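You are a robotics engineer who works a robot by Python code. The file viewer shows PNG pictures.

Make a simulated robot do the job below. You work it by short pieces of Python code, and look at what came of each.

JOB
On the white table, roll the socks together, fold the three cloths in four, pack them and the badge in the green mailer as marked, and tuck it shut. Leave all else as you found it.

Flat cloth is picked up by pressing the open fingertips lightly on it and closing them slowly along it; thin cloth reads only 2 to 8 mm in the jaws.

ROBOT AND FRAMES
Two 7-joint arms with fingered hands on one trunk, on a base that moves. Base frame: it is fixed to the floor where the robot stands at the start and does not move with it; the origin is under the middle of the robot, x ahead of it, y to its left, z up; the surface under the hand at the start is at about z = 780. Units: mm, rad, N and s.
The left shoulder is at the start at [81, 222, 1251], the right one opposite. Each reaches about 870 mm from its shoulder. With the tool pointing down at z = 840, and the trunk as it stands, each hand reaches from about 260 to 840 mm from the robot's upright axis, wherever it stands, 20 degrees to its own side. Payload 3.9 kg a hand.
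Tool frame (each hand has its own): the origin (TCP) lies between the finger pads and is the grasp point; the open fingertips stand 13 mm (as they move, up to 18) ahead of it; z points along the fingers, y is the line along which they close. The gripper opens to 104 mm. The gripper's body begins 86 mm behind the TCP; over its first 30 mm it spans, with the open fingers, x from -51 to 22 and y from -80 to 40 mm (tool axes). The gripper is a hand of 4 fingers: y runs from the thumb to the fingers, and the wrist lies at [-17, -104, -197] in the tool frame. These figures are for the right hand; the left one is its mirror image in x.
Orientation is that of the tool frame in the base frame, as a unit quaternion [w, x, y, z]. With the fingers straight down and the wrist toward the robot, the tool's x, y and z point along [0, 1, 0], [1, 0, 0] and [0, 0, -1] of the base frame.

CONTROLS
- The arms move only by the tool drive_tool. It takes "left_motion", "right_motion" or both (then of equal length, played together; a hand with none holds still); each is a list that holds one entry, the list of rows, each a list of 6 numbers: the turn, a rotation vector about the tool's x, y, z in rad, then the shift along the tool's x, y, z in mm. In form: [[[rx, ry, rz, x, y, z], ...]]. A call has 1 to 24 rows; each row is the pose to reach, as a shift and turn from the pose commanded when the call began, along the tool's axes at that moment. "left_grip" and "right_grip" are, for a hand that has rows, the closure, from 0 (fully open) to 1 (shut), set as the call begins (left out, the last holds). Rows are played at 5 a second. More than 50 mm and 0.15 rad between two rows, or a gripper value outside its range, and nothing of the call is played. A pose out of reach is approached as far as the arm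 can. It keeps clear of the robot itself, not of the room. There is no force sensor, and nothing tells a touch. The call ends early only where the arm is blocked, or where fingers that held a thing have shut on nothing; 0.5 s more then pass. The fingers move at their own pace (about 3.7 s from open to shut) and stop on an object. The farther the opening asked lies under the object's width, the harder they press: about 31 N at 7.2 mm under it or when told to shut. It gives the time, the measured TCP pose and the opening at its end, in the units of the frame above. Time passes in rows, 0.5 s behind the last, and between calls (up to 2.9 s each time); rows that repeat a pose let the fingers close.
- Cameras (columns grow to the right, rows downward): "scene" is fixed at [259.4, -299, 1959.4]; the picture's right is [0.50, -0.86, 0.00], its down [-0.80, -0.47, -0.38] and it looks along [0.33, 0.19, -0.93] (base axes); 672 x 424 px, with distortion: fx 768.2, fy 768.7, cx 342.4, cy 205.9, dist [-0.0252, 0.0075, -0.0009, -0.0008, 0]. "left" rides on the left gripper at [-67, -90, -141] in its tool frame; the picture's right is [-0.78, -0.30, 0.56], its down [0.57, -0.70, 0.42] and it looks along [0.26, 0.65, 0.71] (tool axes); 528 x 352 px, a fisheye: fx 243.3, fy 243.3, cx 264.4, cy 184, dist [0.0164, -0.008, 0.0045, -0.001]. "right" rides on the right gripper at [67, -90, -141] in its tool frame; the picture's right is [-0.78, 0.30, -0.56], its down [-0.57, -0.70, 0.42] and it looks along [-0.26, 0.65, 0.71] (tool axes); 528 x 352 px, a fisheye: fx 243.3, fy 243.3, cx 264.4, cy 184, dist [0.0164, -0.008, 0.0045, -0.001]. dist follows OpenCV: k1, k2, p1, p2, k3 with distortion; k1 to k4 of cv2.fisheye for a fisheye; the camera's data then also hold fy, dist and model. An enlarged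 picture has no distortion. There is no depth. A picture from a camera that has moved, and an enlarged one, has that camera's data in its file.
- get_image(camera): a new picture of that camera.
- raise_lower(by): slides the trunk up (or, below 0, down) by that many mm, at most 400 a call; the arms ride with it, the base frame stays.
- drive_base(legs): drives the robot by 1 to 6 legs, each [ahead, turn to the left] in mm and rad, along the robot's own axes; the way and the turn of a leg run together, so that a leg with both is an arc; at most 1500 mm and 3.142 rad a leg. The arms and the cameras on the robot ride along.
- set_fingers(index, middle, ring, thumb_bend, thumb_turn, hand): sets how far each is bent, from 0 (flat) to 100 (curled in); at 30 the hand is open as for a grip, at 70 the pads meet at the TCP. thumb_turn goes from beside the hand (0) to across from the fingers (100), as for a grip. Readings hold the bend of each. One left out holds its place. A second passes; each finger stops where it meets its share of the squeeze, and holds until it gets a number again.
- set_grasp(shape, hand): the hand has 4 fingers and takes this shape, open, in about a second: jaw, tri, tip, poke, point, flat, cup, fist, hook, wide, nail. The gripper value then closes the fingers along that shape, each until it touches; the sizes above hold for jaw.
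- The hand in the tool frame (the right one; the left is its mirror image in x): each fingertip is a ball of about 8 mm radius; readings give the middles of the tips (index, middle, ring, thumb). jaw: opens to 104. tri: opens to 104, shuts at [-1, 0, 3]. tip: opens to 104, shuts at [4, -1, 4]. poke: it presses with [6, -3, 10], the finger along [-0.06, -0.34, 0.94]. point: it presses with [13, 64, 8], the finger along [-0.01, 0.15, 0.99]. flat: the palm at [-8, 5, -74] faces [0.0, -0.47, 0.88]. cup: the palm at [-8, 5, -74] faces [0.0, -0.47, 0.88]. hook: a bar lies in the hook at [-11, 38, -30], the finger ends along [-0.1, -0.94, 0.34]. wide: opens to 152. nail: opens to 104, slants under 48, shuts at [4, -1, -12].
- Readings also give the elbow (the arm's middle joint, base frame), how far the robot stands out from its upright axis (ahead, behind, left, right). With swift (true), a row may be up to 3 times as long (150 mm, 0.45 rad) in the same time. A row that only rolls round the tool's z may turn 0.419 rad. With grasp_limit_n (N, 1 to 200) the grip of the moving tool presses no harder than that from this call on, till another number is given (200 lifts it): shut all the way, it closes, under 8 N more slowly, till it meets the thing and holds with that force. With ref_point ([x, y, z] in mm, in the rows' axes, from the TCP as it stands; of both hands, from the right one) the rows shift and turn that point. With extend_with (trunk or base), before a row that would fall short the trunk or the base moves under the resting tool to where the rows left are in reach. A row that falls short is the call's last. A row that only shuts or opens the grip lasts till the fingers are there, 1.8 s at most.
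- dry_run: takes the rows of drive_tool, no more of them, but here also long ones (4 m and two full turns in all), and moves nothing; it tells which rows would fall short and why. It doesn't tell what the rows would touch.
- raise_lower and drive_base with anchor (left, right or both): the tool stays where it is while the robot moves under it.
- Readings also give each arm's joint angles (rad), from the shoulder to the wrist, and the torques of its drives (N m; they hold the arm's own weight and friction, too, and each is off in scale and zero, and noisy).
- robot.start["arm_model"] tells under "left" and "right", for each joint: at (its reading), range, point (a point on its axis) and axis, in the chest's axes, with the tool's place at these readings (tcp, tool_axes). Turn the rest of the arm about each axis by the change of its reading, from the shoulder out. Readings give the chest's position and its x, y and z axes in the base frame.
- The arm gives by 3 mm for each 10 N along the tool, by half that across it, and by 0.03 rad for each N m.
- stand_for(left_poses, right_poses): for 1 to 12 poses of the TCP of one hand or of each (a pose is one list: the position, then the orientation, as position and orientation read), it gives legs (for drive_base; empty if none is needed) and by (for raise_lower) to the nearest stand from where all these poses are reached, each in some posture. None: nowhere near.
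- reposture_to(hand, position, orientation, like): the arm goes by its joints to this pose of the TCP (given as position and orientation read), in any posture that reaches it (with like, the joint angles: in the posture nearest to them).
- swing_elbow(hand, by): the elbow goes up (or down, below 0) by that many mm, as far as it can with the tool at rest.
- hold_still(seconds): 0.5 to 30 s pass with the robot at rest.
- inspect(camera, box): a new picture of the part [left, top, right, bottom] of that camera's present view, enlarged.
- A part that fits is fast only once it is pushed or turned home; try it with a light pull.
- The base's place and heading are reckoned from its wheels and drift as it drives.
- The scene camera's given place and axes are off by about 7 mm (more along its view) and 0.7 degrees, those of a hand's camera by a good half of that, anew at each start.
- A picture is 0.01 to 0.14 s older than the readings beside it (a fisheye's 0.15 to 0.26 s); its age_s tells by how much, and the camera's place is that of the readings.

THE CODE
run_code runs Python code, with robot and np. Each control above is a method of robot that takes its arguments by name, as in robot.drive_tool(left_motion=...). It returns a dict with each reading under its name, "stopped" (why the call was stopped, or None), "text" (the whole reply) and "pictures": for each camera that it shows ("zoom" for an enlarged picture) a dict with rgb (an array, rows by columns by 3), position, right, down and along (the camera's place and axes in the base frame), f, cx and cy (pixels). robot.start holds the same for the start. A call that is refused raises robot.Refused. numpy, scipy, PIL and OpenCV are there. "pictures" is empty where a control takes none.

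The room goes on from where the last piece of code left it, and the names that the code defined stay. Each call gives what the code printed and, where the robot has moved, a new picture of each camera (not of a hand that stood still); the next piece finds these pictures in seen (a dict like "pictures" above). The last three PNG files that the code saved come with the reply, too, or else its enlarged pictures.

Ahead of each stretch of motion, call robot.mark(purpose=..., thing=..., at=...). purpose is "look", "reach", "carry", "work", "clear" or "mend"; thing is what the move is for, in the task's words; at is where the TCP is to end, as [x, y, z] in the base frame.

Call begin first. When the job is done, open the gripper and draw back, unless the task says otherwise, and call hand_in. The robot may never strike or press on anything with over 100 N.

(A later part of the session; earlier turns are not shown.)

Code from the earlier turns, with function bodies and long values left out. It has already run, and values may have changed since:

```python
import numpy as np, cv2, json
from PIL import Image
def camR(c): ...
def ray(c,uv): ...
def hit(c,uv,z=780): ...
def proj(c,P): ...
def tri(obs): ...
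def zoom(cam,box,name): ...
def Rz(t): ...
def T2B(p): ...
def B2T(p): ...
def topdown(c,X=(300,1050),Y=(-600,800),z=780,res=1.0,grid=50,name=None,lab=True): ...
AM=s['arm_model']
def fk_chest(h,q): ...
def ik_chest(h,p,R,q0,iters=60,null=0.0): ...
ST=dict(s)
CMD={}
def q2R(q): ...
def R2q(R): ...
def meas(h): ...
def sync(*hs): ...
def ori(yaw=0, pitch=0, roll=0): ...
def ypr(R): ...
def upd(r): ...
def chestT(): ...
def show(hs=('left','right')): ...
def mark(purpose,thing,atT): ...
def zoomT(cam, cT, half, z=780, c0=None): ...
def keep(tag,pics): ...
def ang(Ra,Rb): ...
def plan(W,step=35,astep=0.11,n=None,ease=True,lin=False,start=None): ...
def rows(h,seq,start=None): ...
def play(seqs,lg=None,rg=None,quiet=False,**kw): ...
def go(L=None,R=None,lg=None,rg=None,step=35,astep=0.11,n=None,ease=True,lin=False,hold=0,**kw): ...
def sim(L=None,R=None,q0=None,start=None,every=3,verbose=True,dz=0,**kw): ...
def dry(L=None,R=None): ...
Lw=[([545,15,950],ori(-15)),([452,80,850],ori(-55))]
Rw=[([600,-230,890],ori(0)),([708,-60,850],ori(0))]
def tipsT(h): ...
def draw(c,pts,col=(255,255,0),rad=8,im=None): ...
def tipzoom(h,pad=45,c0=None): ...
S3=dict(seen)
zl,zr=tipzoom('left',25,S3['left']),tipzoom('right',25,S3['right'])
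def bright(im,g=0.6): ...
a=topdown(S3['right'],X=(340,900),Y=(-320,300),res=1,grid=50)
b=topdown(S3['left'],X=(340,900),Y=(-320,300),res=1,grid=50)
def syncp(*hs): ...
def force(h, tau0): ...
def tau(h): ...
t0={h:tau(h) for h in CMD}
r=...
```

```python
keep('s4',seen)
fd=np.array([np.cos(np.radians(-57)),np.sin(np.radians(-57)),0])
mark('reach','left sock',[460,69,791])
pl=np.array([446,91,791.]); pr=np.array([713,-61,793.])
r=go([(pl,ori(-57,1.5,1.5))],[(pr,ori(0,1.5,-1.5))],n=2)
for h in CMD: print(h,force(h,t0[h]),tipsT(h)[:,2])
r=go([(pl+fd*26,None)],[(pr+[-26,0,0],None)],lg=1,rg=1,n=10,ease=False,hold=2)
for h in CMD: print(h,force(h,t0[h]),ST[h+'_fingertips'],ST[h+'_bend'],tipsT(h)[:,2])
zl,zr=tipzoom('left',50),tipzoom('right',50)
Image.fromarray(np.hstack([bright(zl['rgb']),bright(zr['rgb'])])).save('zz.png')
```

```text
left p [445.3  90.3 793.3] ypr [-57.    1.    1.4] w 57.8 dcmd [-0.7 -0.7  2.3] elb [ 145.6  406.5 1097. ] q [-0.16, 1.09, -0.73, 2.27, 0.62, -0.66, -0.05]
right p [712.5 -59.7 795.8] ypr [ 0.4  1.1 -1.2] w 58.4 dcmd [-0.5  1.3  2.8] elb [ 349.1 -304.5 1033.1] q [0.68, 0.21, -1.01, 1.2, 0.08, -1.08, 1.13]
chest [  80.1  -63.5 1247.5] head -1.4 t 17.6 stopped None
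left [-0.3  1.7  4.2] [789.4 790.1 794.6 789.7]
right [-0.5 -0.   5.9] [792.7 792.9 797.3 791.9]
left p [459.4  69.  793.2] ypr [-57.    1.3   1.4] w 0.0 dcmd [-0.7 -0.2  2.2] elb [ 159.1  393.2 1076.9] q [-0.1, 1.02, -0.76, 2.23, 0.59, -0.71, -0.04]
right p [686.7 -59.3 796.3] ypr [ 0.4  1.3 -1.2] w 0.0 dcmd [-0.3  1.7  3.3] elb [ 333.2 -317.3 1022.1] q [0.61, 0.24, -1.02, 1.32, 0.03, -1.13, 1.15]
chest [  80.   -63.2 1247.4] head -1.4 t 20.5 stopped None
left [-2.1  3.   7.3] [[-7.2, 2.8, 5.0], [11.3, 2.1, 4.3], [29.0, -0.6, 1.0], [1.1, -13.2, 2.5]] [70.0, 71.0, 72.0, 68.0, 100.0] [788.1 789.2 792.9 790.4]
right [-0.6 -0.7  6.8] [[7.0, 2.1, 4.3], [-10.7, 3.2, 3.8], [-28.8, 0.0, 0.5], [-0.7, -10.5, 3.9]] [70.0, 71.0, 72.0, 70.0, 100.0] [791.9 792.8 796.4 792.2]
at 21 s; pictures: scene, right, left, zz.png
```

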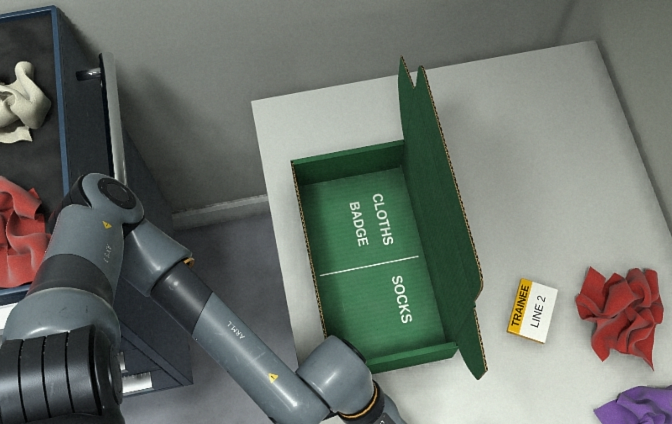

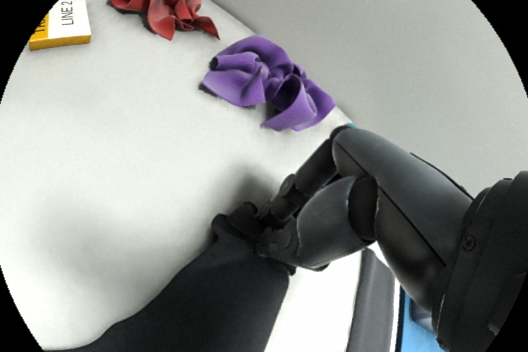

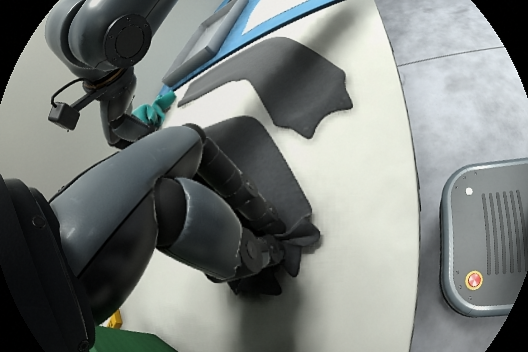

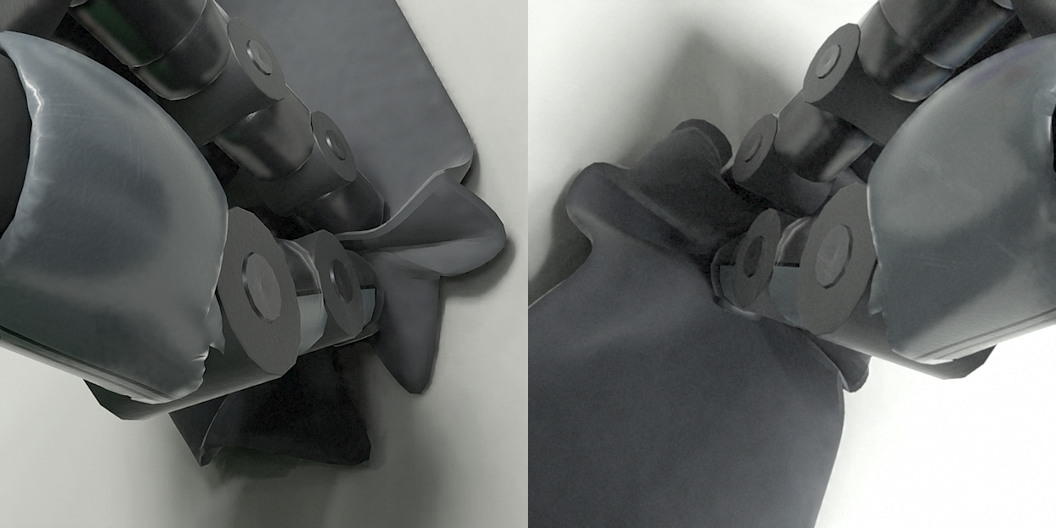

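```python
nh=np.array([-0.489,-0.872,0]); up=np.array([0,0,1.])
A=CMD['left'][0].copy(); B=CMD['right'][0].copy(); A[2]=B[2]=794
Lw=[(A+up*45+nh*10,None),(A+up*100+nh*45,None),(A+up*140+nh*100,None)]
Rw=[(B+up*45+nh*10,None),(B+up*100+nh*45,None),(B+up*140+nh*100,None)]
print(sim(Lw,Rw,verbose=False))
mark('carry','left sock',Lw[-1][0])
r=go(Lw,Rw,step=22)
```

```text
{'left': (array([-0.6, -0.4, -0.7,  2.5, -0.1, -1.7, -0.9]), np.float64(3.88692138843977)), 'right': (array([ 0.5,  0.5, -0.8,  2. ,  0.2, -1.5,  1. ]), np.float64(0.19213423311980438))}
left p [415.3 -13.3 929.3] ypr [-57.1   1.3   1.3] w 0.0 dcmd [ 4.1  4.7 -4.7] elb [ 381.1  335.8 1362.1] q [1.84, 1.16, -2.56, 2.51, -0.28, -0.52, 1.83]
right p [ 638.3 -147.7  933.9] ypr [ 0.3  1.2 -1.3] w 0.0 dcmd [ 0.2  0.5 -0.1] elb [ 305.  -409.9 1032. ] q [0.49, 0.54, -0.81, 1.97, 0.18, -1.48, 0.99]
chest [  81.1  -62.7 1247.3] head -1.4 t 24.4 stopped None
at 25 s; pictures: scene, right, left
```

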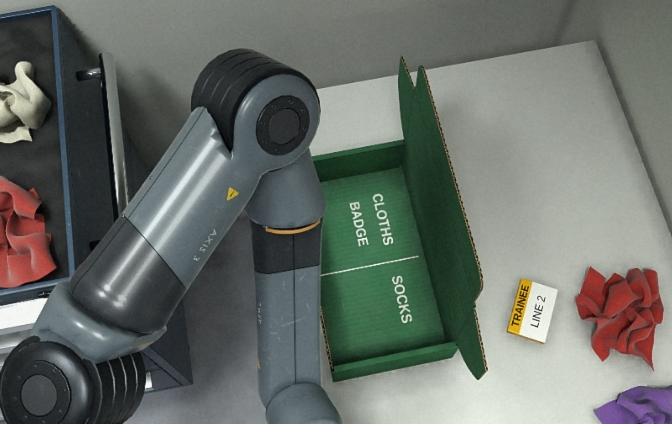

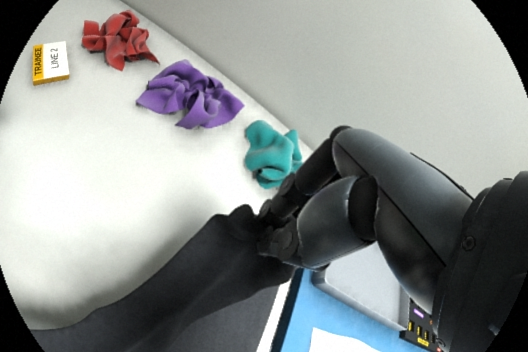

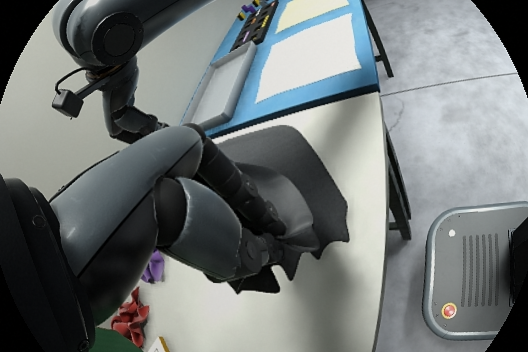

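```python
S5=dict(seen); keep('s5',S5)
zl=robot.inspect(camera='left',box=[190,100,370,300])['pictures']['zoom']
zr=robot.inspect(camera='right',box=[0,200,330,352])['pictures']['zoom']
mid=(CMD['left'][0]+CMD['right'][0])/2
def curve(c,P,im=None,col=(255,255,0)):
    im=np.ascontiguousarray(c['rgb']).copy() if im is None else im
    uv=proj(c,T2B(np.array(P,float)))
    for a,b in zip(uv[:-1],uv[1:]):
        if np.abs(a).max()<3000 and np.abs(b).max()<3000: cv2.line(im,tuple(np.round(a).astype(int).tolist()),tuple(np.round(b).astype(int).tolist()),col,1,cv2.LINE_AA)
    return im
ims=[]
for c in(zl,zr):
    im=bright(c['rgb'])
    im=curve(c,np.linspace(meas('left')[0],meas('right')[0],20),im)
    ims.append(im)
Image.fromarray(np.hstack(ims)).resize((1584,792),Image.LANCZOS).save('zz.png')
print(B2T(zl['position']),B2T(zr['position']))
```

```text
[ 305.6   27.  1066.7] [ 544.5  -77.6 1071. ]
at 25 s; pictures: zz.png
```

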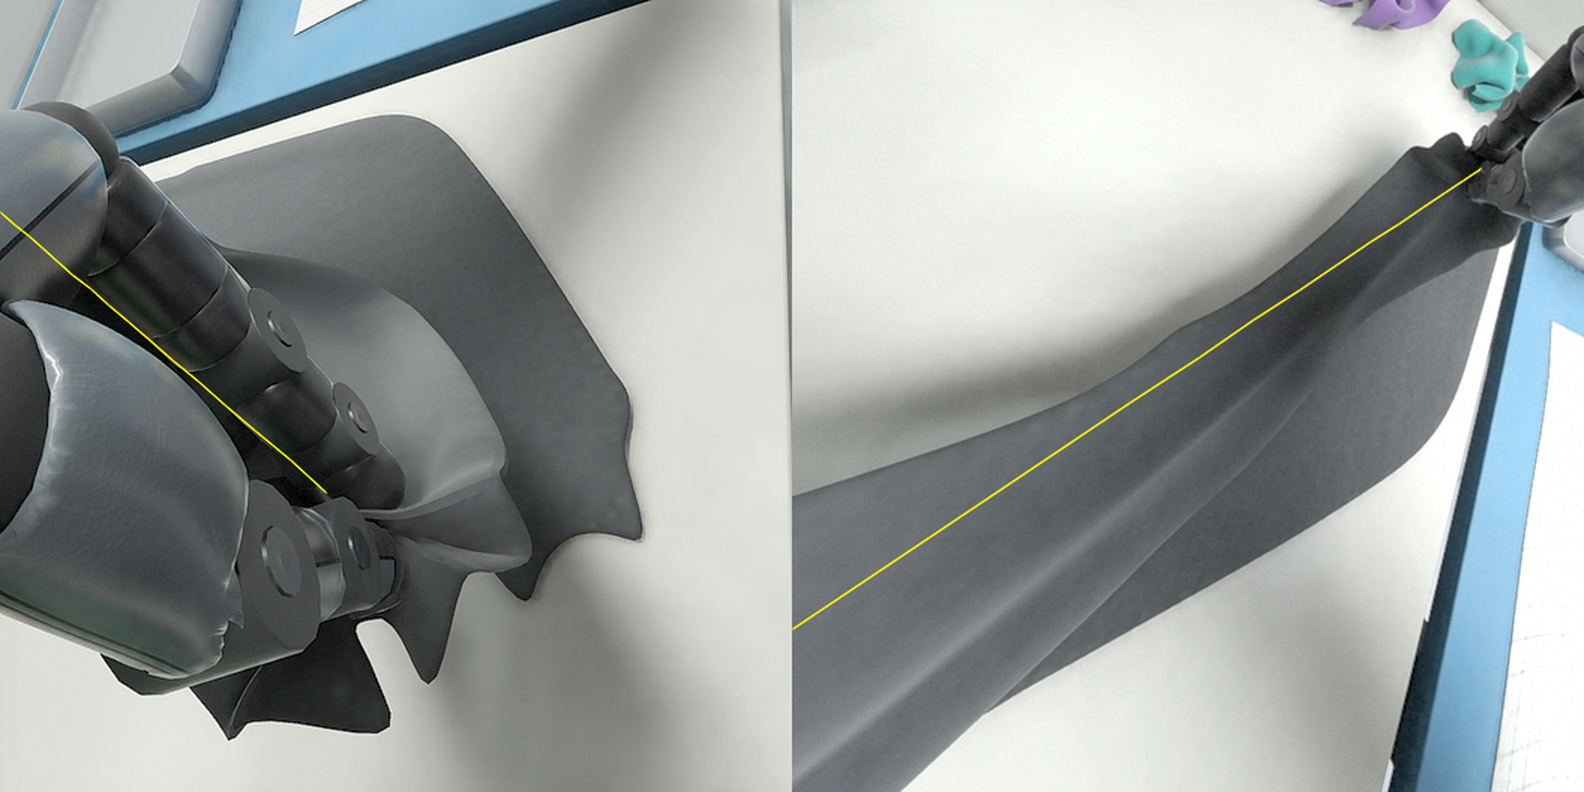

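```python
D=np.array([-4,-172,0.]); A2=A+D; B2=B+D
def pathAB(lst): return [(A2+nh*d+up*h,None) for d,h in lst],[(B2+nh*d+up*h,None) for d,h in lst]
Lw,Rw=pathAB([(118,120),(105,92),(60,55)])
Lw=[(p,ori(-57,1.5,1.5)) for p,_ in Lw];Rw=[(p,ori(0,1.5,-1.5)) for p,_ in Rw]
dry(Lw,Rw); sim(Lw,Rw);
```

```text
every row is in reach
left fingertips at the last pose, as now bent (base frame): [[165.0, -423.0, 840.0], [183.0, -427.0, 841.0], [201.0, -430.0, 844.0], [177.0, -411.0, 841.0]]
right fingertips at the last pose, as now bent (base frame): [[227.0, -676.0, 845.0], [213.0, -688.0, 845.0], [198.0, -698.0, 850.0], [212.0, -673.0, 846.0]]
l 0 [408.4 -49.1 933.9] [1.93, 0.94, -2.54, 2.48, -0.26, -0.6, 2.03] err 2.9 0.0 elb [ 413.6  278.4 1379.7] wr [ 361.3   48.4 1126.2]
l 3 [ 399.9 -166.   929.2] [1.96, 0.51, -2.26, 2.34, 0.12, -0.73, 2.11] err 0.0 0.0 elb [ 448.2  153.3 1373.9] wr [ 350.1  -67.7 1123.3]
l 6 [ 398.5 -205.4  916. ] [1.95, 0.37, -2.2, 2.23, 0.21, -0.74, 2.12] err 0.2 0.0 elb [ 450.7  114.1 1359.5] wr [ 348.5 -107.2 1110.1]
l 9 [ 419.8 -167.6  856.8] [1.76, 0.42, -2.31, 2.12, -0.02, -0.72, 2.14] err 0.0 0.0 elb [ 464.5  144.9 1307.6] wr [ 370.   -69.4 1050.9]
l 10 [ 426.8 -155.1  849. ] [1.73, 0.45, -2.34, 2.11, -0.07, -0.7, 2.14] err 0.0 0.0 elb [ 465.3  157.2 1301.9] wr [ 377.   -56.9 1043.1]
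r 0 [ 635.3 -179.3  933.9] [0.44, 0.61, -0.76, 2.02, 0.2, -1.45, 0.96] err 0.0 0.0 elb [ 289.2 -429.9 1035.3] wr [ 525.6 -191.1 1128. ]
r 3 [ 626.7 -296.1  929.2] [0.23, 0.86, -0.54, 2.11, 0.36, -1.27, 0.83] err 0.0 0.0 elb [ 228.6 -494.6 1060.1] wr [ 517.1 -307.9 1123.3]
r 6 [ 625.3 -335.6  916. ] [0.16, 0.92, -0.47, 2.08, 0.41, -1.18, 0.77] err 0.1 0.0 elb [ 208.1 -508.6 1068.9] wr [ 515.6 -347.3 1110.1]
r 9 [ 646.7 -297.8  856.8] [0.23, 0.77, -0.62, 1.89, 0.26, -1.1, 0.82] err 0.0 0.0 elb [ 229.8 -474.6 1040.5] wr [ 537.  -309.6 1050.9]
r 10 [ 653.7 -285.3  849. ] [0.26, 0.73, -0.65, 1.85, 0.24, -1.1, 0.83] err 0.0 0.0 elb [ 238.3 -464.8 1035.4] wr [ 544.  -297.1 1043.1]
at 25 s; pictures: scene
```

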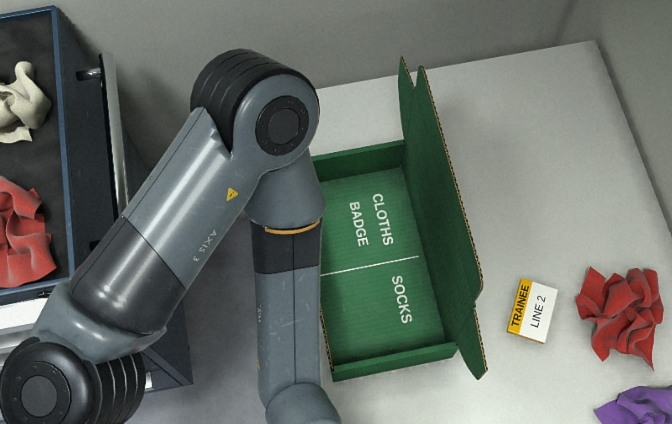

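```python
mark('carry','left sock',Lw[-1][0])
r=go(Lw,Rw,step=20)
def pics(*cams): return {k:robot.get_image(camera=k)['pictures'][k] for k in (cams or('left','right'))}
S6=pics(); keep('s6',S6)
zl=robot.inspect(camera='left',box=[190,60,400,300])['pictures']['zoom']
zr=robot.inspect(camera='right',box=[100,220,380,352])['pictures']['zoom']
Image.fromarray(np.hstack([bright(zl['rgb']),bright(zr['rgb'])])).resize((1584,792),Image.LANCZOS).save('zz.png')
```

```text
left p [ 430.4 -150.4  844.3] ypr [-57.    1.5   1.5] w 0.0 dcmd [ 3.6  4.7 -4.7] elb [ 465.4  183.9 1278.9] q [1.63, 0.52, -2.28, 2.11, -0.05, -0.71, 2.0]
right p [ 653.9 -284.9  848.8] ypr [-0.1  1.2 -1.4] w 0.0 dcmd [ 0.3  0.5 -0.2] elb [ 238.8 -462.  1032.1] q [0.26, 0.72, -0.64, 1.85, 0.24, -1.11, 0.82]
chest [  80.9  -63.4 1247.2] head -1.4 t 28.5 stopped None
at 29 s; pictures: scene, right, left, zz.png
```

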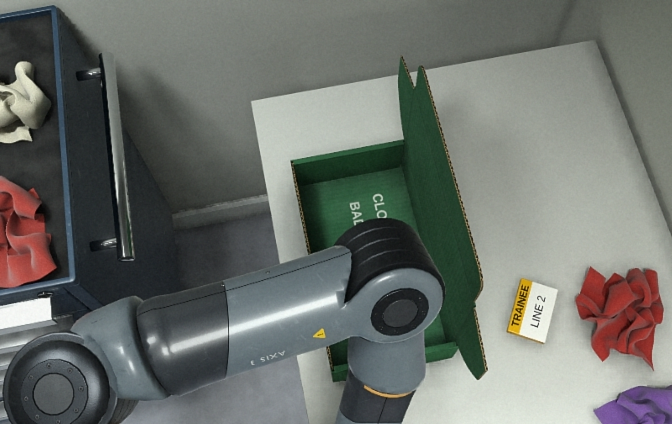

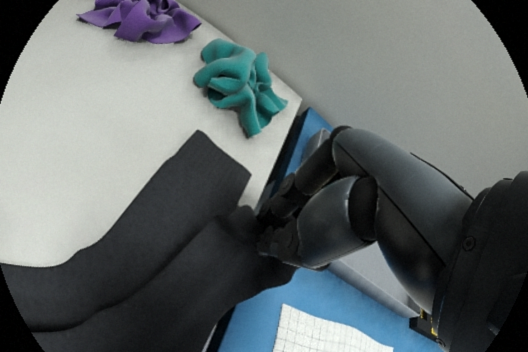

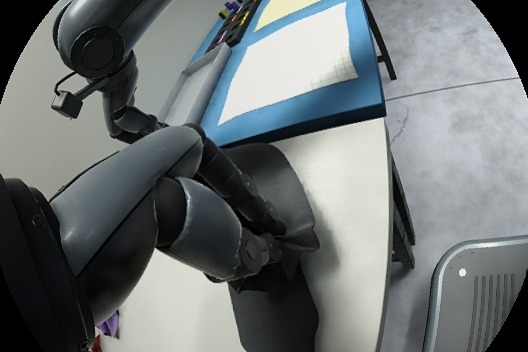

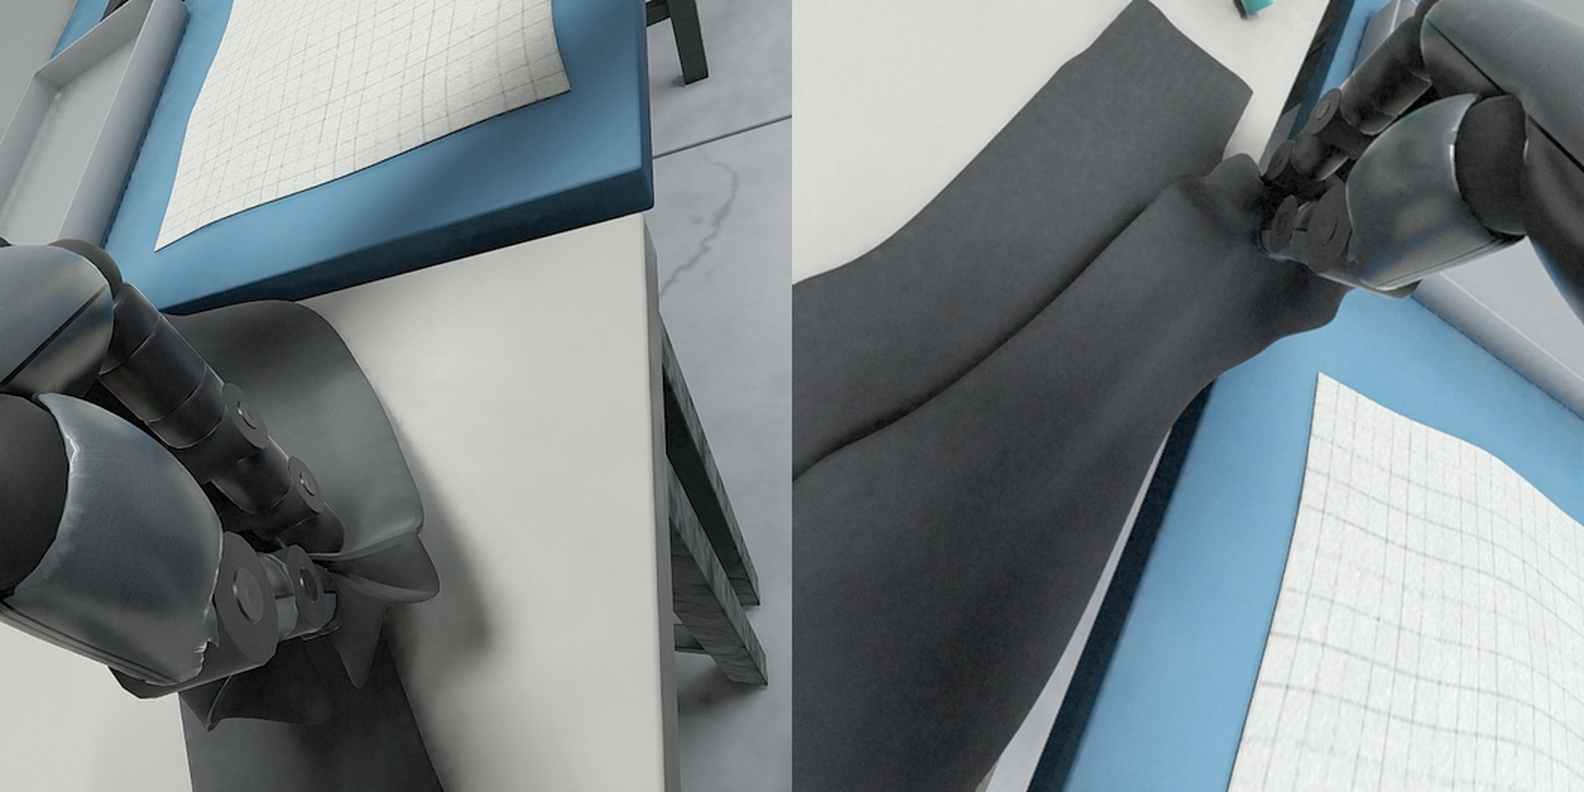

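```python
syncp()
Lw,Rw=pathAB([(25,28),(0,6)])
Rw=[(p+up*3,R) for p,R in Rw]
mark('carry','left sock',Lw[-1][0])
r=go(Lw,Rw,step=14)
S7=pics(); keep('s7',S7)
zl=robot.inspect(camera='left',box=[190,100,400,340])['pictures']['zoom']
zr=robot.inspect(camera='right',box=[80,180,360,352])['pictures']['zoom']
Image.fromarray(np.hstack([bright(zl['rgb']),bright(zr['rgb'])])).resize((1584,792),Image.LANCZOS).save('zz.png')
```

```text
left p [ 456.3 -102.6  800.3] ypr [-56.9   1.4   1.5] w 0.0 dcmd [0.2 0.3 0.3] elb [ 456.4  229.2 1246. ] q [1.49, 0.63, -2.33, 1.99, -0.25, -0.6, 2.0]
right p [ 682.8 -232.9  803.1] ypr [-0.1  1.5 -1.5] w 0.0 dcmd [-0.2  0.1  0.1] elb [ 269.4 -414.2 1015.1] q [0.36, 0.54, -0.74, 1.6, 0.12, -1.04, 0.87]
chest [  81.1  -63.4 1248. ] head -1.4 t 30.5 stopped None
at 30 s; pictures: scene, right, left, zz.png
```

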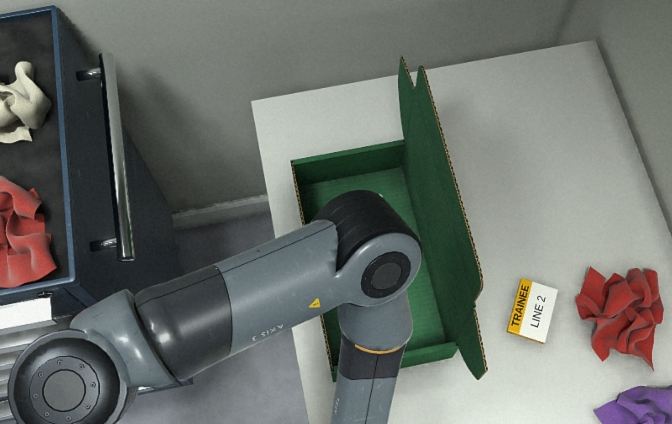

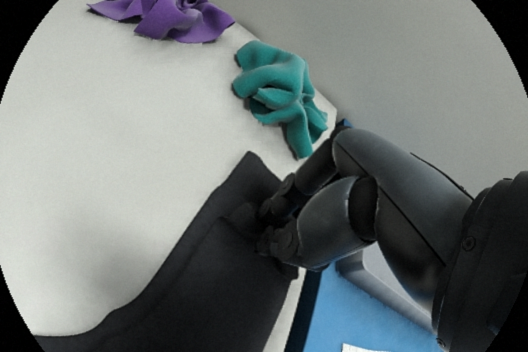

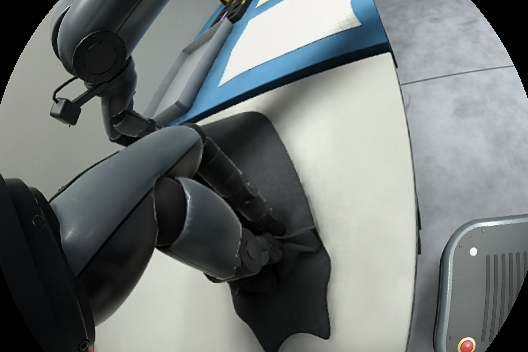

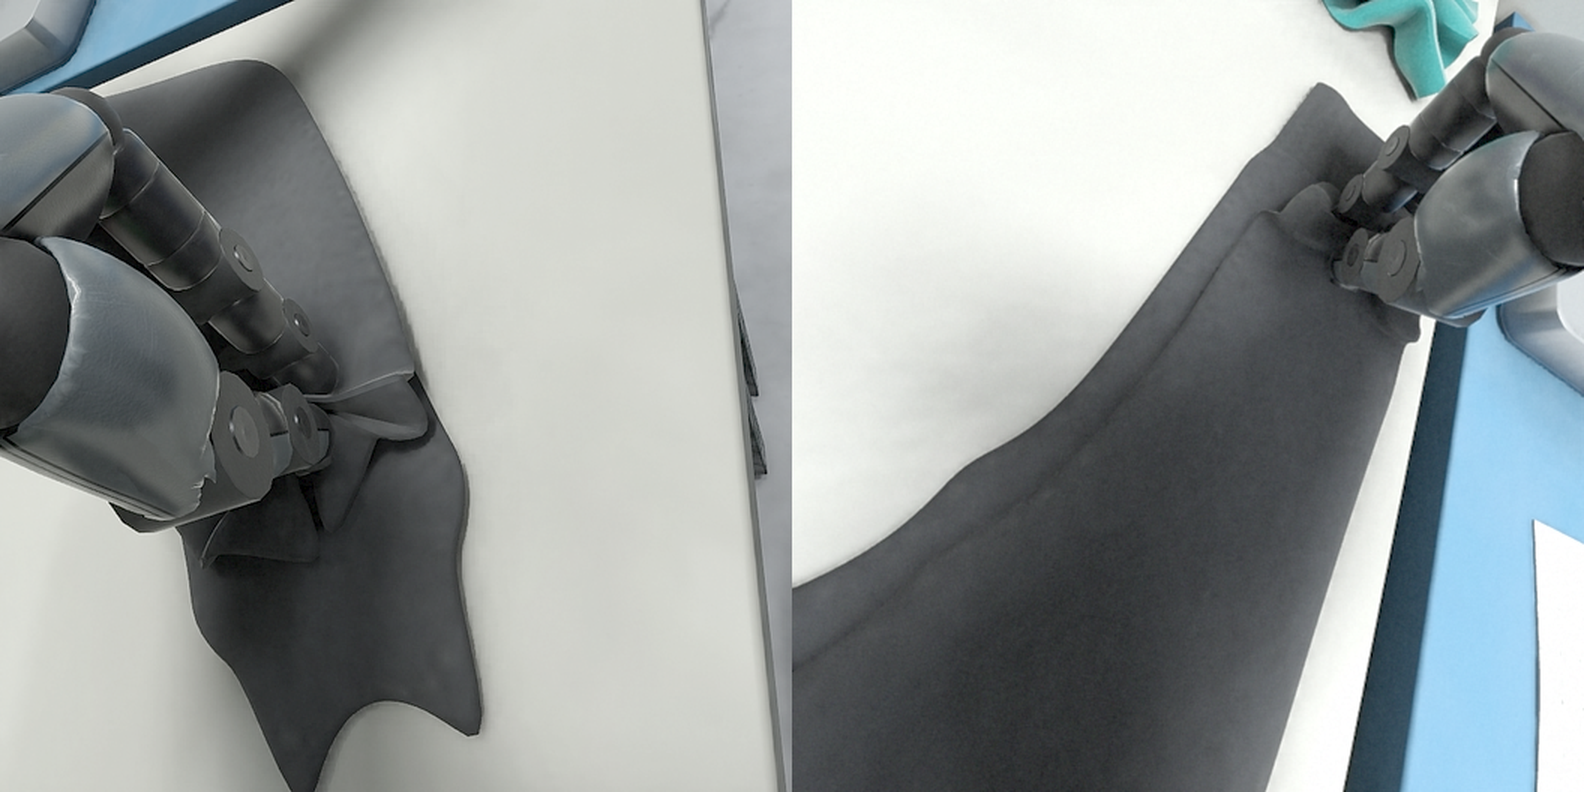

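```python
pl=np.array([458,-100,797.5]); pr=np.array([684,-224,800.])
mark('carry','left sock',pl)
go([(pl,None)],[(pr,None)],n=2,quiet=True)
mark('clear','left sock',pl-fd*26+up*45)
r=go([(pl-fd*26,None)],[(pr+[26,0,0],None)],lg=0.45,rg=0.45,n=10,ease=False)
for h in CMD: print(h,tipsT(h)[:,2])
r=go([(pl-fd*34+up*15,None),(pl-fd*45+up*45,None)],[(pr+[30,0,20],None),([690,-235,900],ori(40,0,0))],step=25)
S8=pics(); keep('s8',S8)
a=topdown(S8['right'],X=(340,820),Y=(-320,100),res=0.6,grid=50); b=topdown(S8['left'],X=(340,820),Y=(-320,100),res=0.6,grid=50)
Image.fromarray(bright(np.hstack([b,a]))).save('m1.png')
```

```text
left p [443.7 -78.2 797.7] ypr [-56.9   1.4   1.5] w 58.4 dcmd [-0.1  0.   0.2] elb [ 442.6  265.3 1231. ] q [1.4, 0.74, -2.3, 2.05, -0.28, -0.62, 1.9]
right p [ 709.9 -223.5  799.9] ypr [-0.1  1.4 -1.4] w 56.5 dcmd [-0.1  0.5 -0.1] elb [ 293.8 -399.9 1020. ] q [0.44, 0.5, -0.77, 1.48, 0.15, -1.0, 0.87]
chest [  81.2  -62.9 1246.8] head -1.4 t 33.8 stopped None
left [794.1 795.2 797.5 793. ]
right [796.9 796.7 801.5 796. ]
left p [433.9 -62.6 842.4] ypr [-57.    1.3   1.6] w 58.3 dcmd [ 0.4 -0.3 -0.1] elb [ 430.1  295.  1262. ] q [1.46, 0.88, -2.3, 2.22, -0.23, -0.64, 1.79]
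right p [ 690.  -235.   899.8] ypr [40.1 -0.2  0.1] w 56.5 dcmd [ 0.   0.  -0.2] elb [ 308.4 -475.5 1089.8] q [0.56, 0.82, -0.69, 1.74, 0.97, -1.0, 0.03]
chest [  81.3  -63.4 1248.2] head -1.4 t 35.9 stopped None
at 36 s; pictures: scene, right, left, m1.png
```

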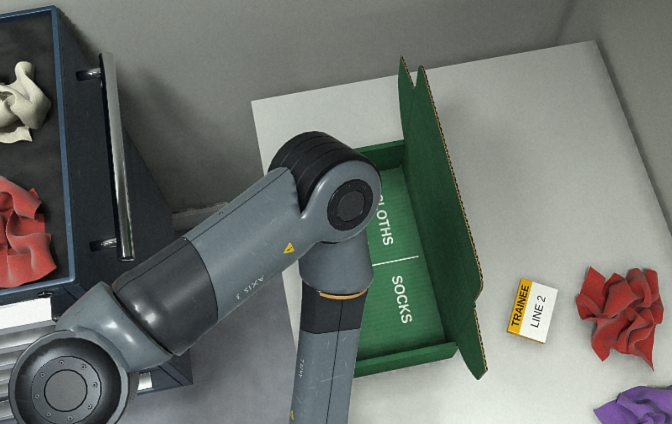

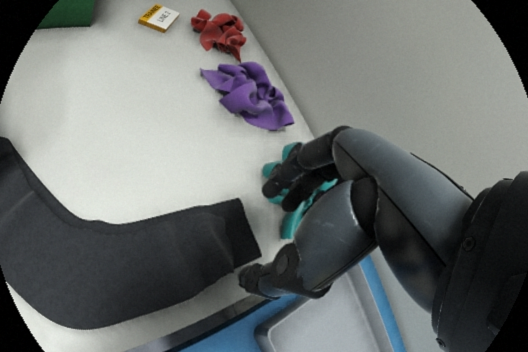

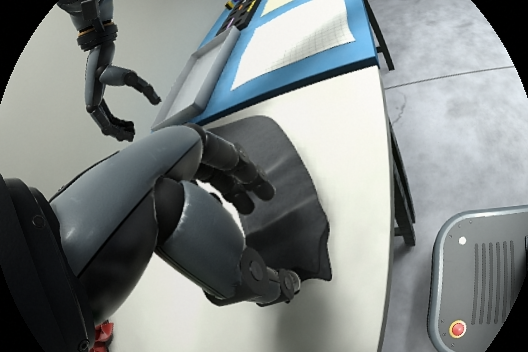

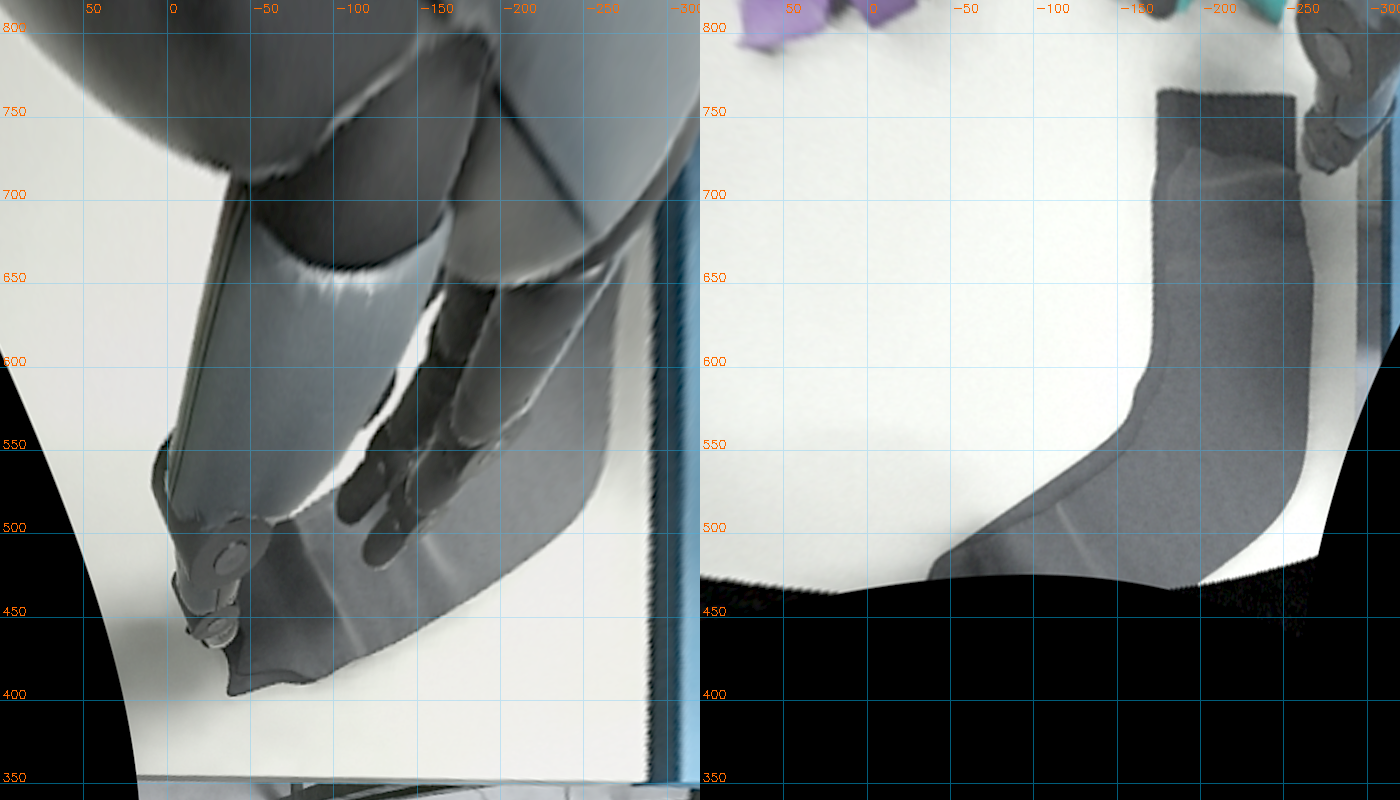

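```python
zr=zoomT('right',[720,-215],55,c0=S8['right']); zl=zoomT('left',[440,-75],50,c0=S8['left']); zr2=zoomT('right',[500,-110],70,c0=S8['right'])
def stretch(im,lo=20,hi=130): return np.clip((im.astype(float)-lo)/(hi-lo)*255,0,255).astype(np.uint8)
Image.fromarray(np.hstack([stretch(zl['rgb']),stretch(zr2['rgb']),stretch(zr['rgb'])])).save('zz.png')
```

```text
at 36 s; pictures: zz.png
```

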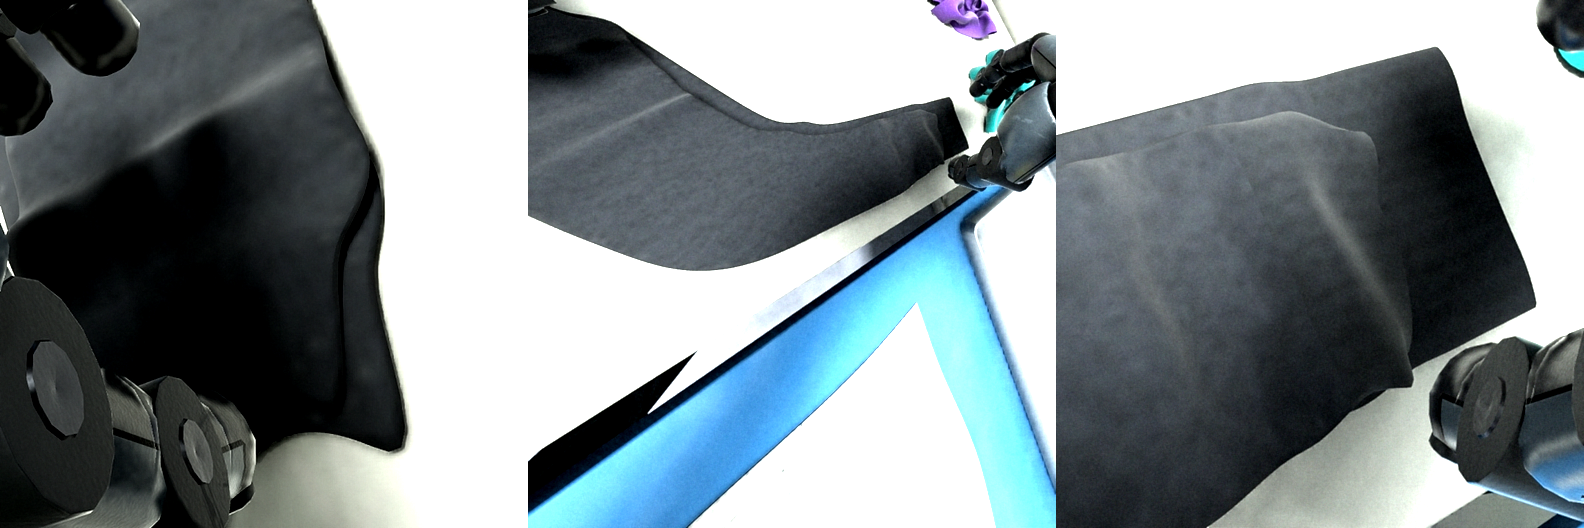

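```python
def dirv(yaw): return np.array([np.cos(np.radians(yaw)),np.sin(np.radians(yaw)),0])
def cl(w): return float(np.clip(1-(w-0.8)/104,0,1))
fd=dirv(-58)
p=np.array([438,-57,791.])
mark('reach','socks',p)
syncp('left'); t0={h:tau(h) for h in CMD}
r=go([(p+up*22,ori(-58,4,-3)),(p,ori(-58,4,-3))],lg=cl(25),step=9)
print(tipsT('left'),force('left',t0['left']))
zl=tipzoom('left',60)
Image.fromarray(stretch(zl['rgb'],10,150)).save('zz.png')
```

```text
left p [438.1 -56.8 795. ] ypr [-57.8   4.   -3.1] w 23.1 dcmd [0.1 0.2 4. ] elb [ 409.7  317.  1209.1] q [1.23, 0.91, -2.19, 2.03, -0.45, -0.46, 1.88]
chest [  80.6  -63.  1247.6] head -1.4 t 37.8 stopped None
[[441.  -77.4 792.6]
 [457.  -67.3 791.9]
 [474.4 -58.1 793.9]
 [426.9 -39.1 791. ]] [ 1.2 -0.6  5.7]
at 38 s; pictures: scene, left, zz.png
```

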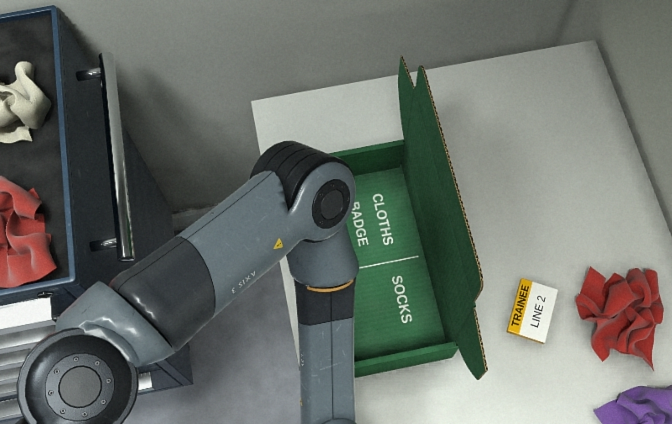

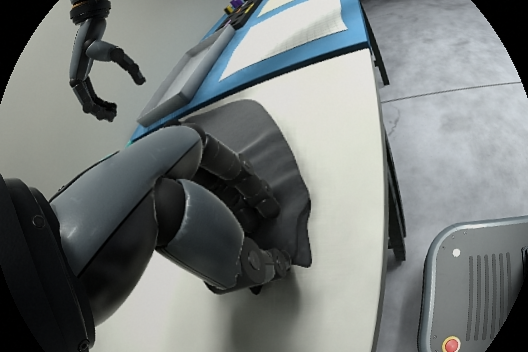

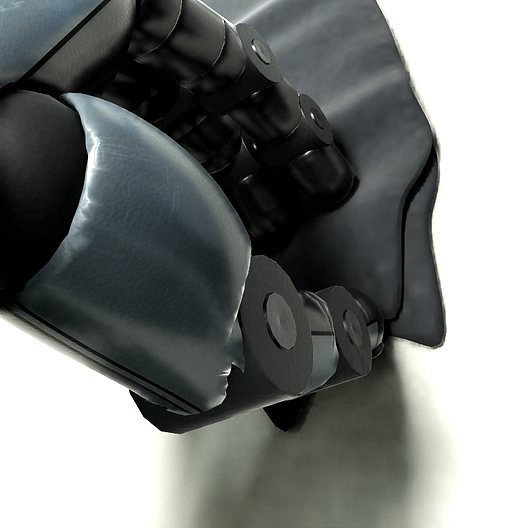

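```python
mark('work','socks',p+fd*20+up*30)
r=go([(p+fd*11+up*1,None)],lg=1,n=5,ease=False,hold=2)
print(ST['left_fingertips'])
r=go([(p+fd*14+up*16,ori(-58,-3,-3)),(p+fd*24+up*32,ori(-58,-15,-2))],step=10)
zl=tipzoom('left',70)
Image.fromarray(stretch(zl['rgb'],10,150)).save('zz.png')
```

```text
left p [443.2 -66.2 795.4] ypr [-57.8   3.9  -3.1] w 0.0 dcmd [-0.7  0.1  3.4] elb [ 416.1  308.8 1209.1] q [1.25, 0.88, -2.18, 2.01, -0.42, -0.46, 1.87]
chest [  80.5  -62.9 1247.4] head -1.4 t 39.7 stopped None
[[-6.9, 5.4, 5.3], [10.5, 3.5, 2.3], [28.6, 1.6, 1.4], [0.2, -9.9, 3.5]]
left p [450.4 -77.3 823. ] ypr [-58.  -15.4  -2.1] w 0.0 dcmd [-0.4  0.1  0. ] elb [ 461.3  181.9 1322.1] q [1.78, 0.55, -2.42, 2.07, 0.3, -0.38, 1.79]
chest [  81.   -63.5 1247.3] head -1.4 t 41.2 stopped None
at 41 s; pictures: scene, left, zz.png
```

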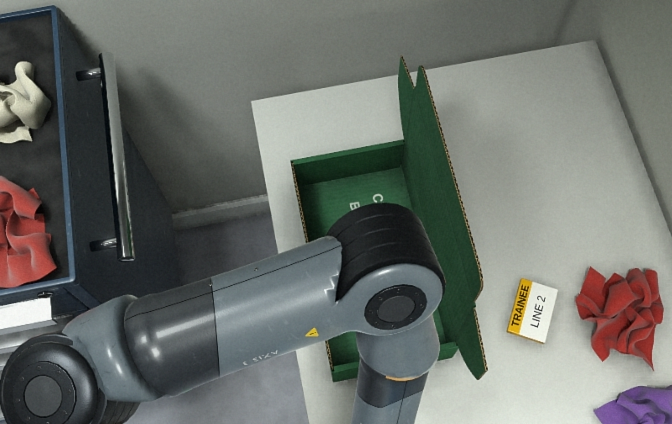

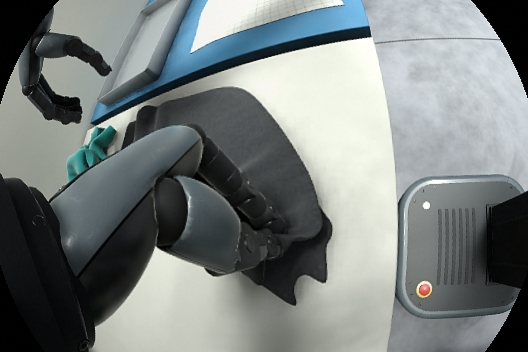

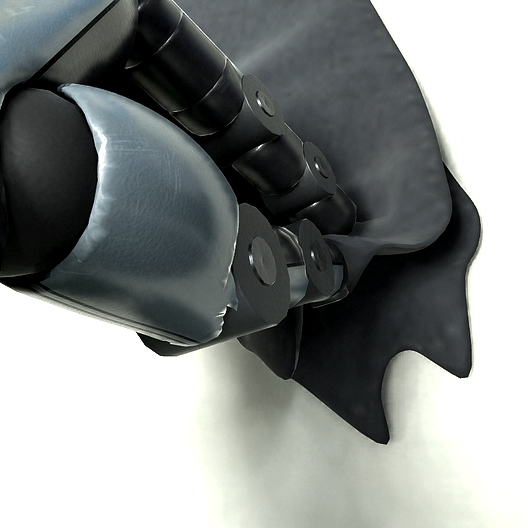

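```python
def family(h,p,R,n=40,dz=0,seed=0,chest=None):
    c,Rc=chest or chestT(); c=c+[0,0,dz]; rg=np.array(AM[h]['range']); rs=np.random.RandomState(seed); out=[]
    for i in range(n):
        q0=rg[:,0]+(rg[:,1]-rg[:,0])*rs.rand(7)
        q,ep,er,pts=ik_chest(h,Rc.T@(np.array(p)-c),Rc.T@R,q0,iters=80)
        if ep<1 and er<0.01: out.append((Rc@pts[3]+c,q,np.minimum(q-rg[:,0],rg[:,1]-q).min()))
    out.sort(key=lambda a:a[0][2]); return out
def pf(h,p,R,k=6,**kw):
    f=[a for a in family(h,p,R,**kw) if a[2]>0.1]
    for a in f[::max(1,len(f)//k)]: print('   elb',a[0],np.round(a[1],2).tolist(),round(a[2],2))
for pt in (30,0,-30,-60,-90):
    print(pt); pf('left',[470,-110,810],ori(-58,pt,0),n=60)
```

```text
30
   elb [ 57.2 178.5 973.8] [-0.42, 0.13, -0.56, 2.07, 0.73, -0.72, -0.9] 0.44
   elb [133.6 294.2 991.7] [-0.15, 0.57, -0.88, 2.04, 0.4, -0.34, -0.18] 0.47
   elb [146.6 305.1 997.1] [-0.1, 0.61, -0.94, 2.02, 0.28, -0.29, -0.02] 0.49
   elb [ 170.8  321.3 1007.5] [-0.02, 0.69, -1.03, 1.96, -0.03, -0.2, 0.38] 0.55
   elb [ 206.   336.9 1023.7] [0.11, 0.77, -1.11, 1.83, -0.8, -0.09, 1.27] 0.68
   elb [ 276.8  353.1 1066.2] [0.4, 0.89, -1.32, 1.79, -1.45, -0.18, 2.2] 0.73
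   elb [ 408.   301.9 1168.4] [1.11, 0.81, -2.11, 1.79, -1.23, -0.68, 2.51] 0.46
0
   elb [143.6 182.1 958.1] [-0.11, 0.15, -0.77, 2.01, 0.19, -1.2, -0.24] 0.5
   elb [119.3 139.9 959.6] [-0.2, 0.0, -0.7, 1.99, 0.12, -1.24, -0.4] 0.4
   elb [220.4 260.7 982.9] [0.12, 0.44, -0.65, 1.88, -2.56, 1.06, 2.87] 0.13
   elb [ 272.9  299.6 1020.2] [0.35, 0.64, -1.17, 2.06, 0.32, -0.96, 0.39] 0.45
   elb [ 367.5  314.9 1110.3] [0.81, 0.81, -1.61, 2.06, 0.26, -0.75, 0.9] 0.45
   elb [ 412.   292.8 1164.3] [1.06, 0.79, -1.55, 1.88, -2.43, 0.64, -2.47] 0.43
   elb [ 454.3  235.1 1245. ] [1.44, 0.68, -1.91, 1.9, -2.57, 0.52, -1.96] 0.29
-30
   elb [211.9  93.3 969.2] [0.13, -0.15, -0.74, 1.66, 0.0, -1.73, -0.2] 0.26
   elb [281.9 170.1 983.6] [0.37, 0.16, -0.96, 1.75, 0.38, -1.67, 0.13] 0.34
   elb [ 391.   226.9 1077.4] [0.83, 0.47, -1.37, 1.84, 0.82, -1.38, 0.53] 0.63
   elb [ 424.6  224.8 1128.1] [1.04, 0.52, -1.55, 1.86, 0.95, -1.22, 0.65] 0.66
   elb [ 429.7  214.6 1133.1] [1.05, 0.49, -1.4, 1.52, -2.02, 1.2, -2.86] 0.14
   elb [ 455.2  193.1 1192.4] [1.3, 0.49, -1.68, 1.5, -1.81, 0.99, -2.78] 0.23
   elb [ 457.9  196.8 1206.9] [1.36, 0.51, -1.84, 1.87, 1.12, -0.96, 0.81] 0.64
   elb [ 466.3  159.5 1245. ] [1.52, 0.42, -1.94, 1.49, -1.58, 0.79, -2.74] 0.26
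   elb [ 458.1   91.4 1310. ] [1.82, 0.25, -2.31, 1.5, -1.11, 0.47, -2.86] 0.14
   elb [ 459.   100.6 1315.5] [1.82, 0.29, -2.25, 1.87, 1.34, -0.49, 1.03] 0.31
-60
   elb [ 412.4  109.4 1097.3] [1.02, 0.11, -1.41, 1.27, 1.19, -1.72, 0.4] 0.29
   elb [ 412.4  109.3 1097.4] [1.02, 0.11, -1.41, 1.27, 1.19, -1.72, 0.4] 0.29
   elb [ 436.9  100.6 1145. ] [1.22, 0.13, -1.62, 1.29, 1.45, -1.55, 0.45] 0.46
   elb [ 443.7   42.3 1231.9] [1.6, 0.01, -2.03, 1.27, 1.99, -1.2, 0.39] 0.41
-90
at 41 s; pictures: none, as the robot has not moved
```

```python
mark('work','socks',[465,-100,803])
upd(robot.swing_elbow(hand='left',by=-170)); show(('left',))
O=np.array([426.3,-38.4,0])   # point on the foot's middle line at the notch
def S(s_,z): return O+fd*s_+up*z
print((CMD['left'][0]-O)@fd)
r=go([(S(62,820),ori(-58,-35,0)),(S(76,805),ori(-58,-42,0))],step=8,astep=0.1)
za=tipzoom('left',70); zb=robot.inspect(camera='right',box=[0,100,120,260])['pictures']['zoom']
Image.fromarray(np.hstack([stretch(za['rgb'],10,150),stretch(zb['rgb'],10,150)])).save('zz.png')
```

```text
left p [450.9 -77.3 822.9] ypr [-58.  -15.   -2.2] w 0.0 dcmd [ 0.1  0.  -0.1] elb [ 399.   306.5 1153. ] q [1.0, 0.83, -1.66, 2.15, 0.66, -0.93, 0.82]
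chest [  81.5  -63.3 1246.6] head -1.4 t 43.0 stopped None
45.973749980038015
left p [ 466.8 -103.1  805.5] ypr [-58.  -42.2  -0.1] w 0.0 dcmd [ 0.2 -0.3  0.5] elb [ 445.   180.4 1155. ] q [1.19, 0.4, -1.64, 1.7, 1.22, -1.29, 0.62]
chest [  81.6  -63.8 1246.6] head -1.4 t 44.8 stopped None
at 45 s; pictures: scene, left, zz.png
```

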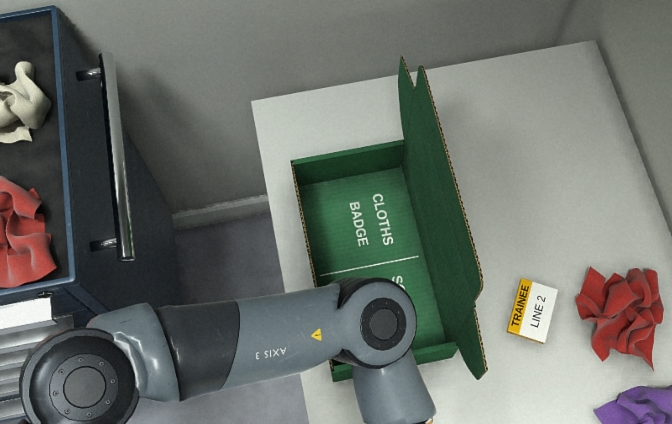

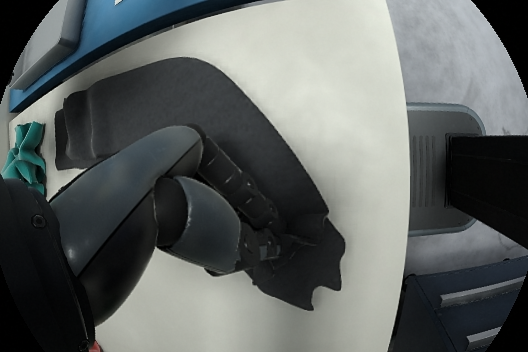

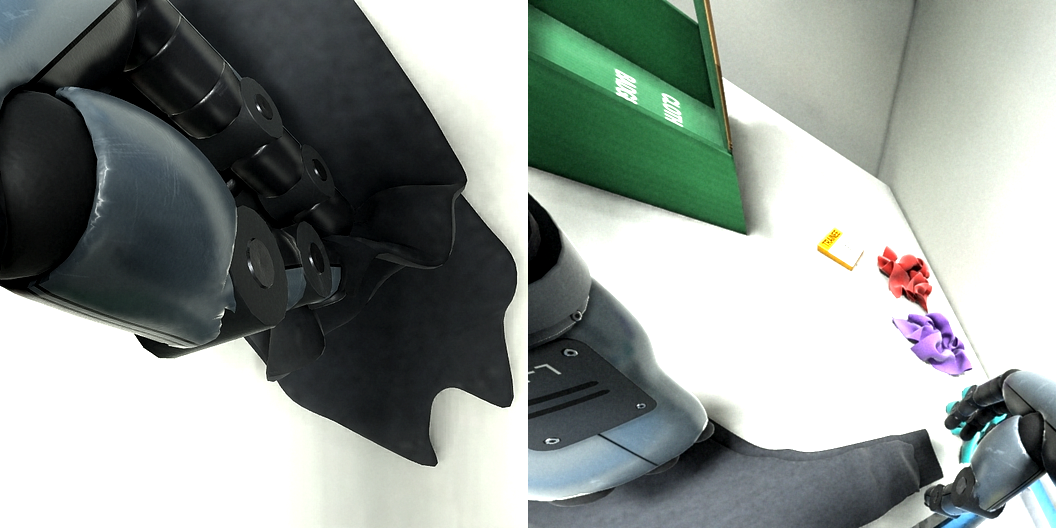

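```python
mark('clear','socks',S(70,850))
r=go([(S(84,812),ori(-58,-40,0))],lg=cl(30),n=5,ease=False,quiet=True)
r=go([(S(100,828),ori(-58,-33,0)),(S(92,855),ori(-58,-12,0))],lg=cl(58),step=12)
za=tipzoom('left',70); 
S9=pics('left'); zb=zoomT('left',[455,-80],55,c0=S9['left'])
Image.fromarray(np.hstack([stretch(za['rgb'],10,150),stretch(zb['rgb'],10,150)])).resize((1584,792),Image.LANCZOS).save('zz.png')
```

```text
left p [ 475.5 -115.8  855.8] ypr [-58.  -11.9  -0.2] w 58.9 dcmd [0.4 0.7 0.8] elb [ 417.5  282.2 1161.1] q [1.08, 0.75, -1.61, 2.12, 0.69, -0.96, 0.84]
chest [  81.   -62.7 1246.9] head -1.4 t 48.3 stopped None
at 48 s; pictures: scene, left, zz.png
```

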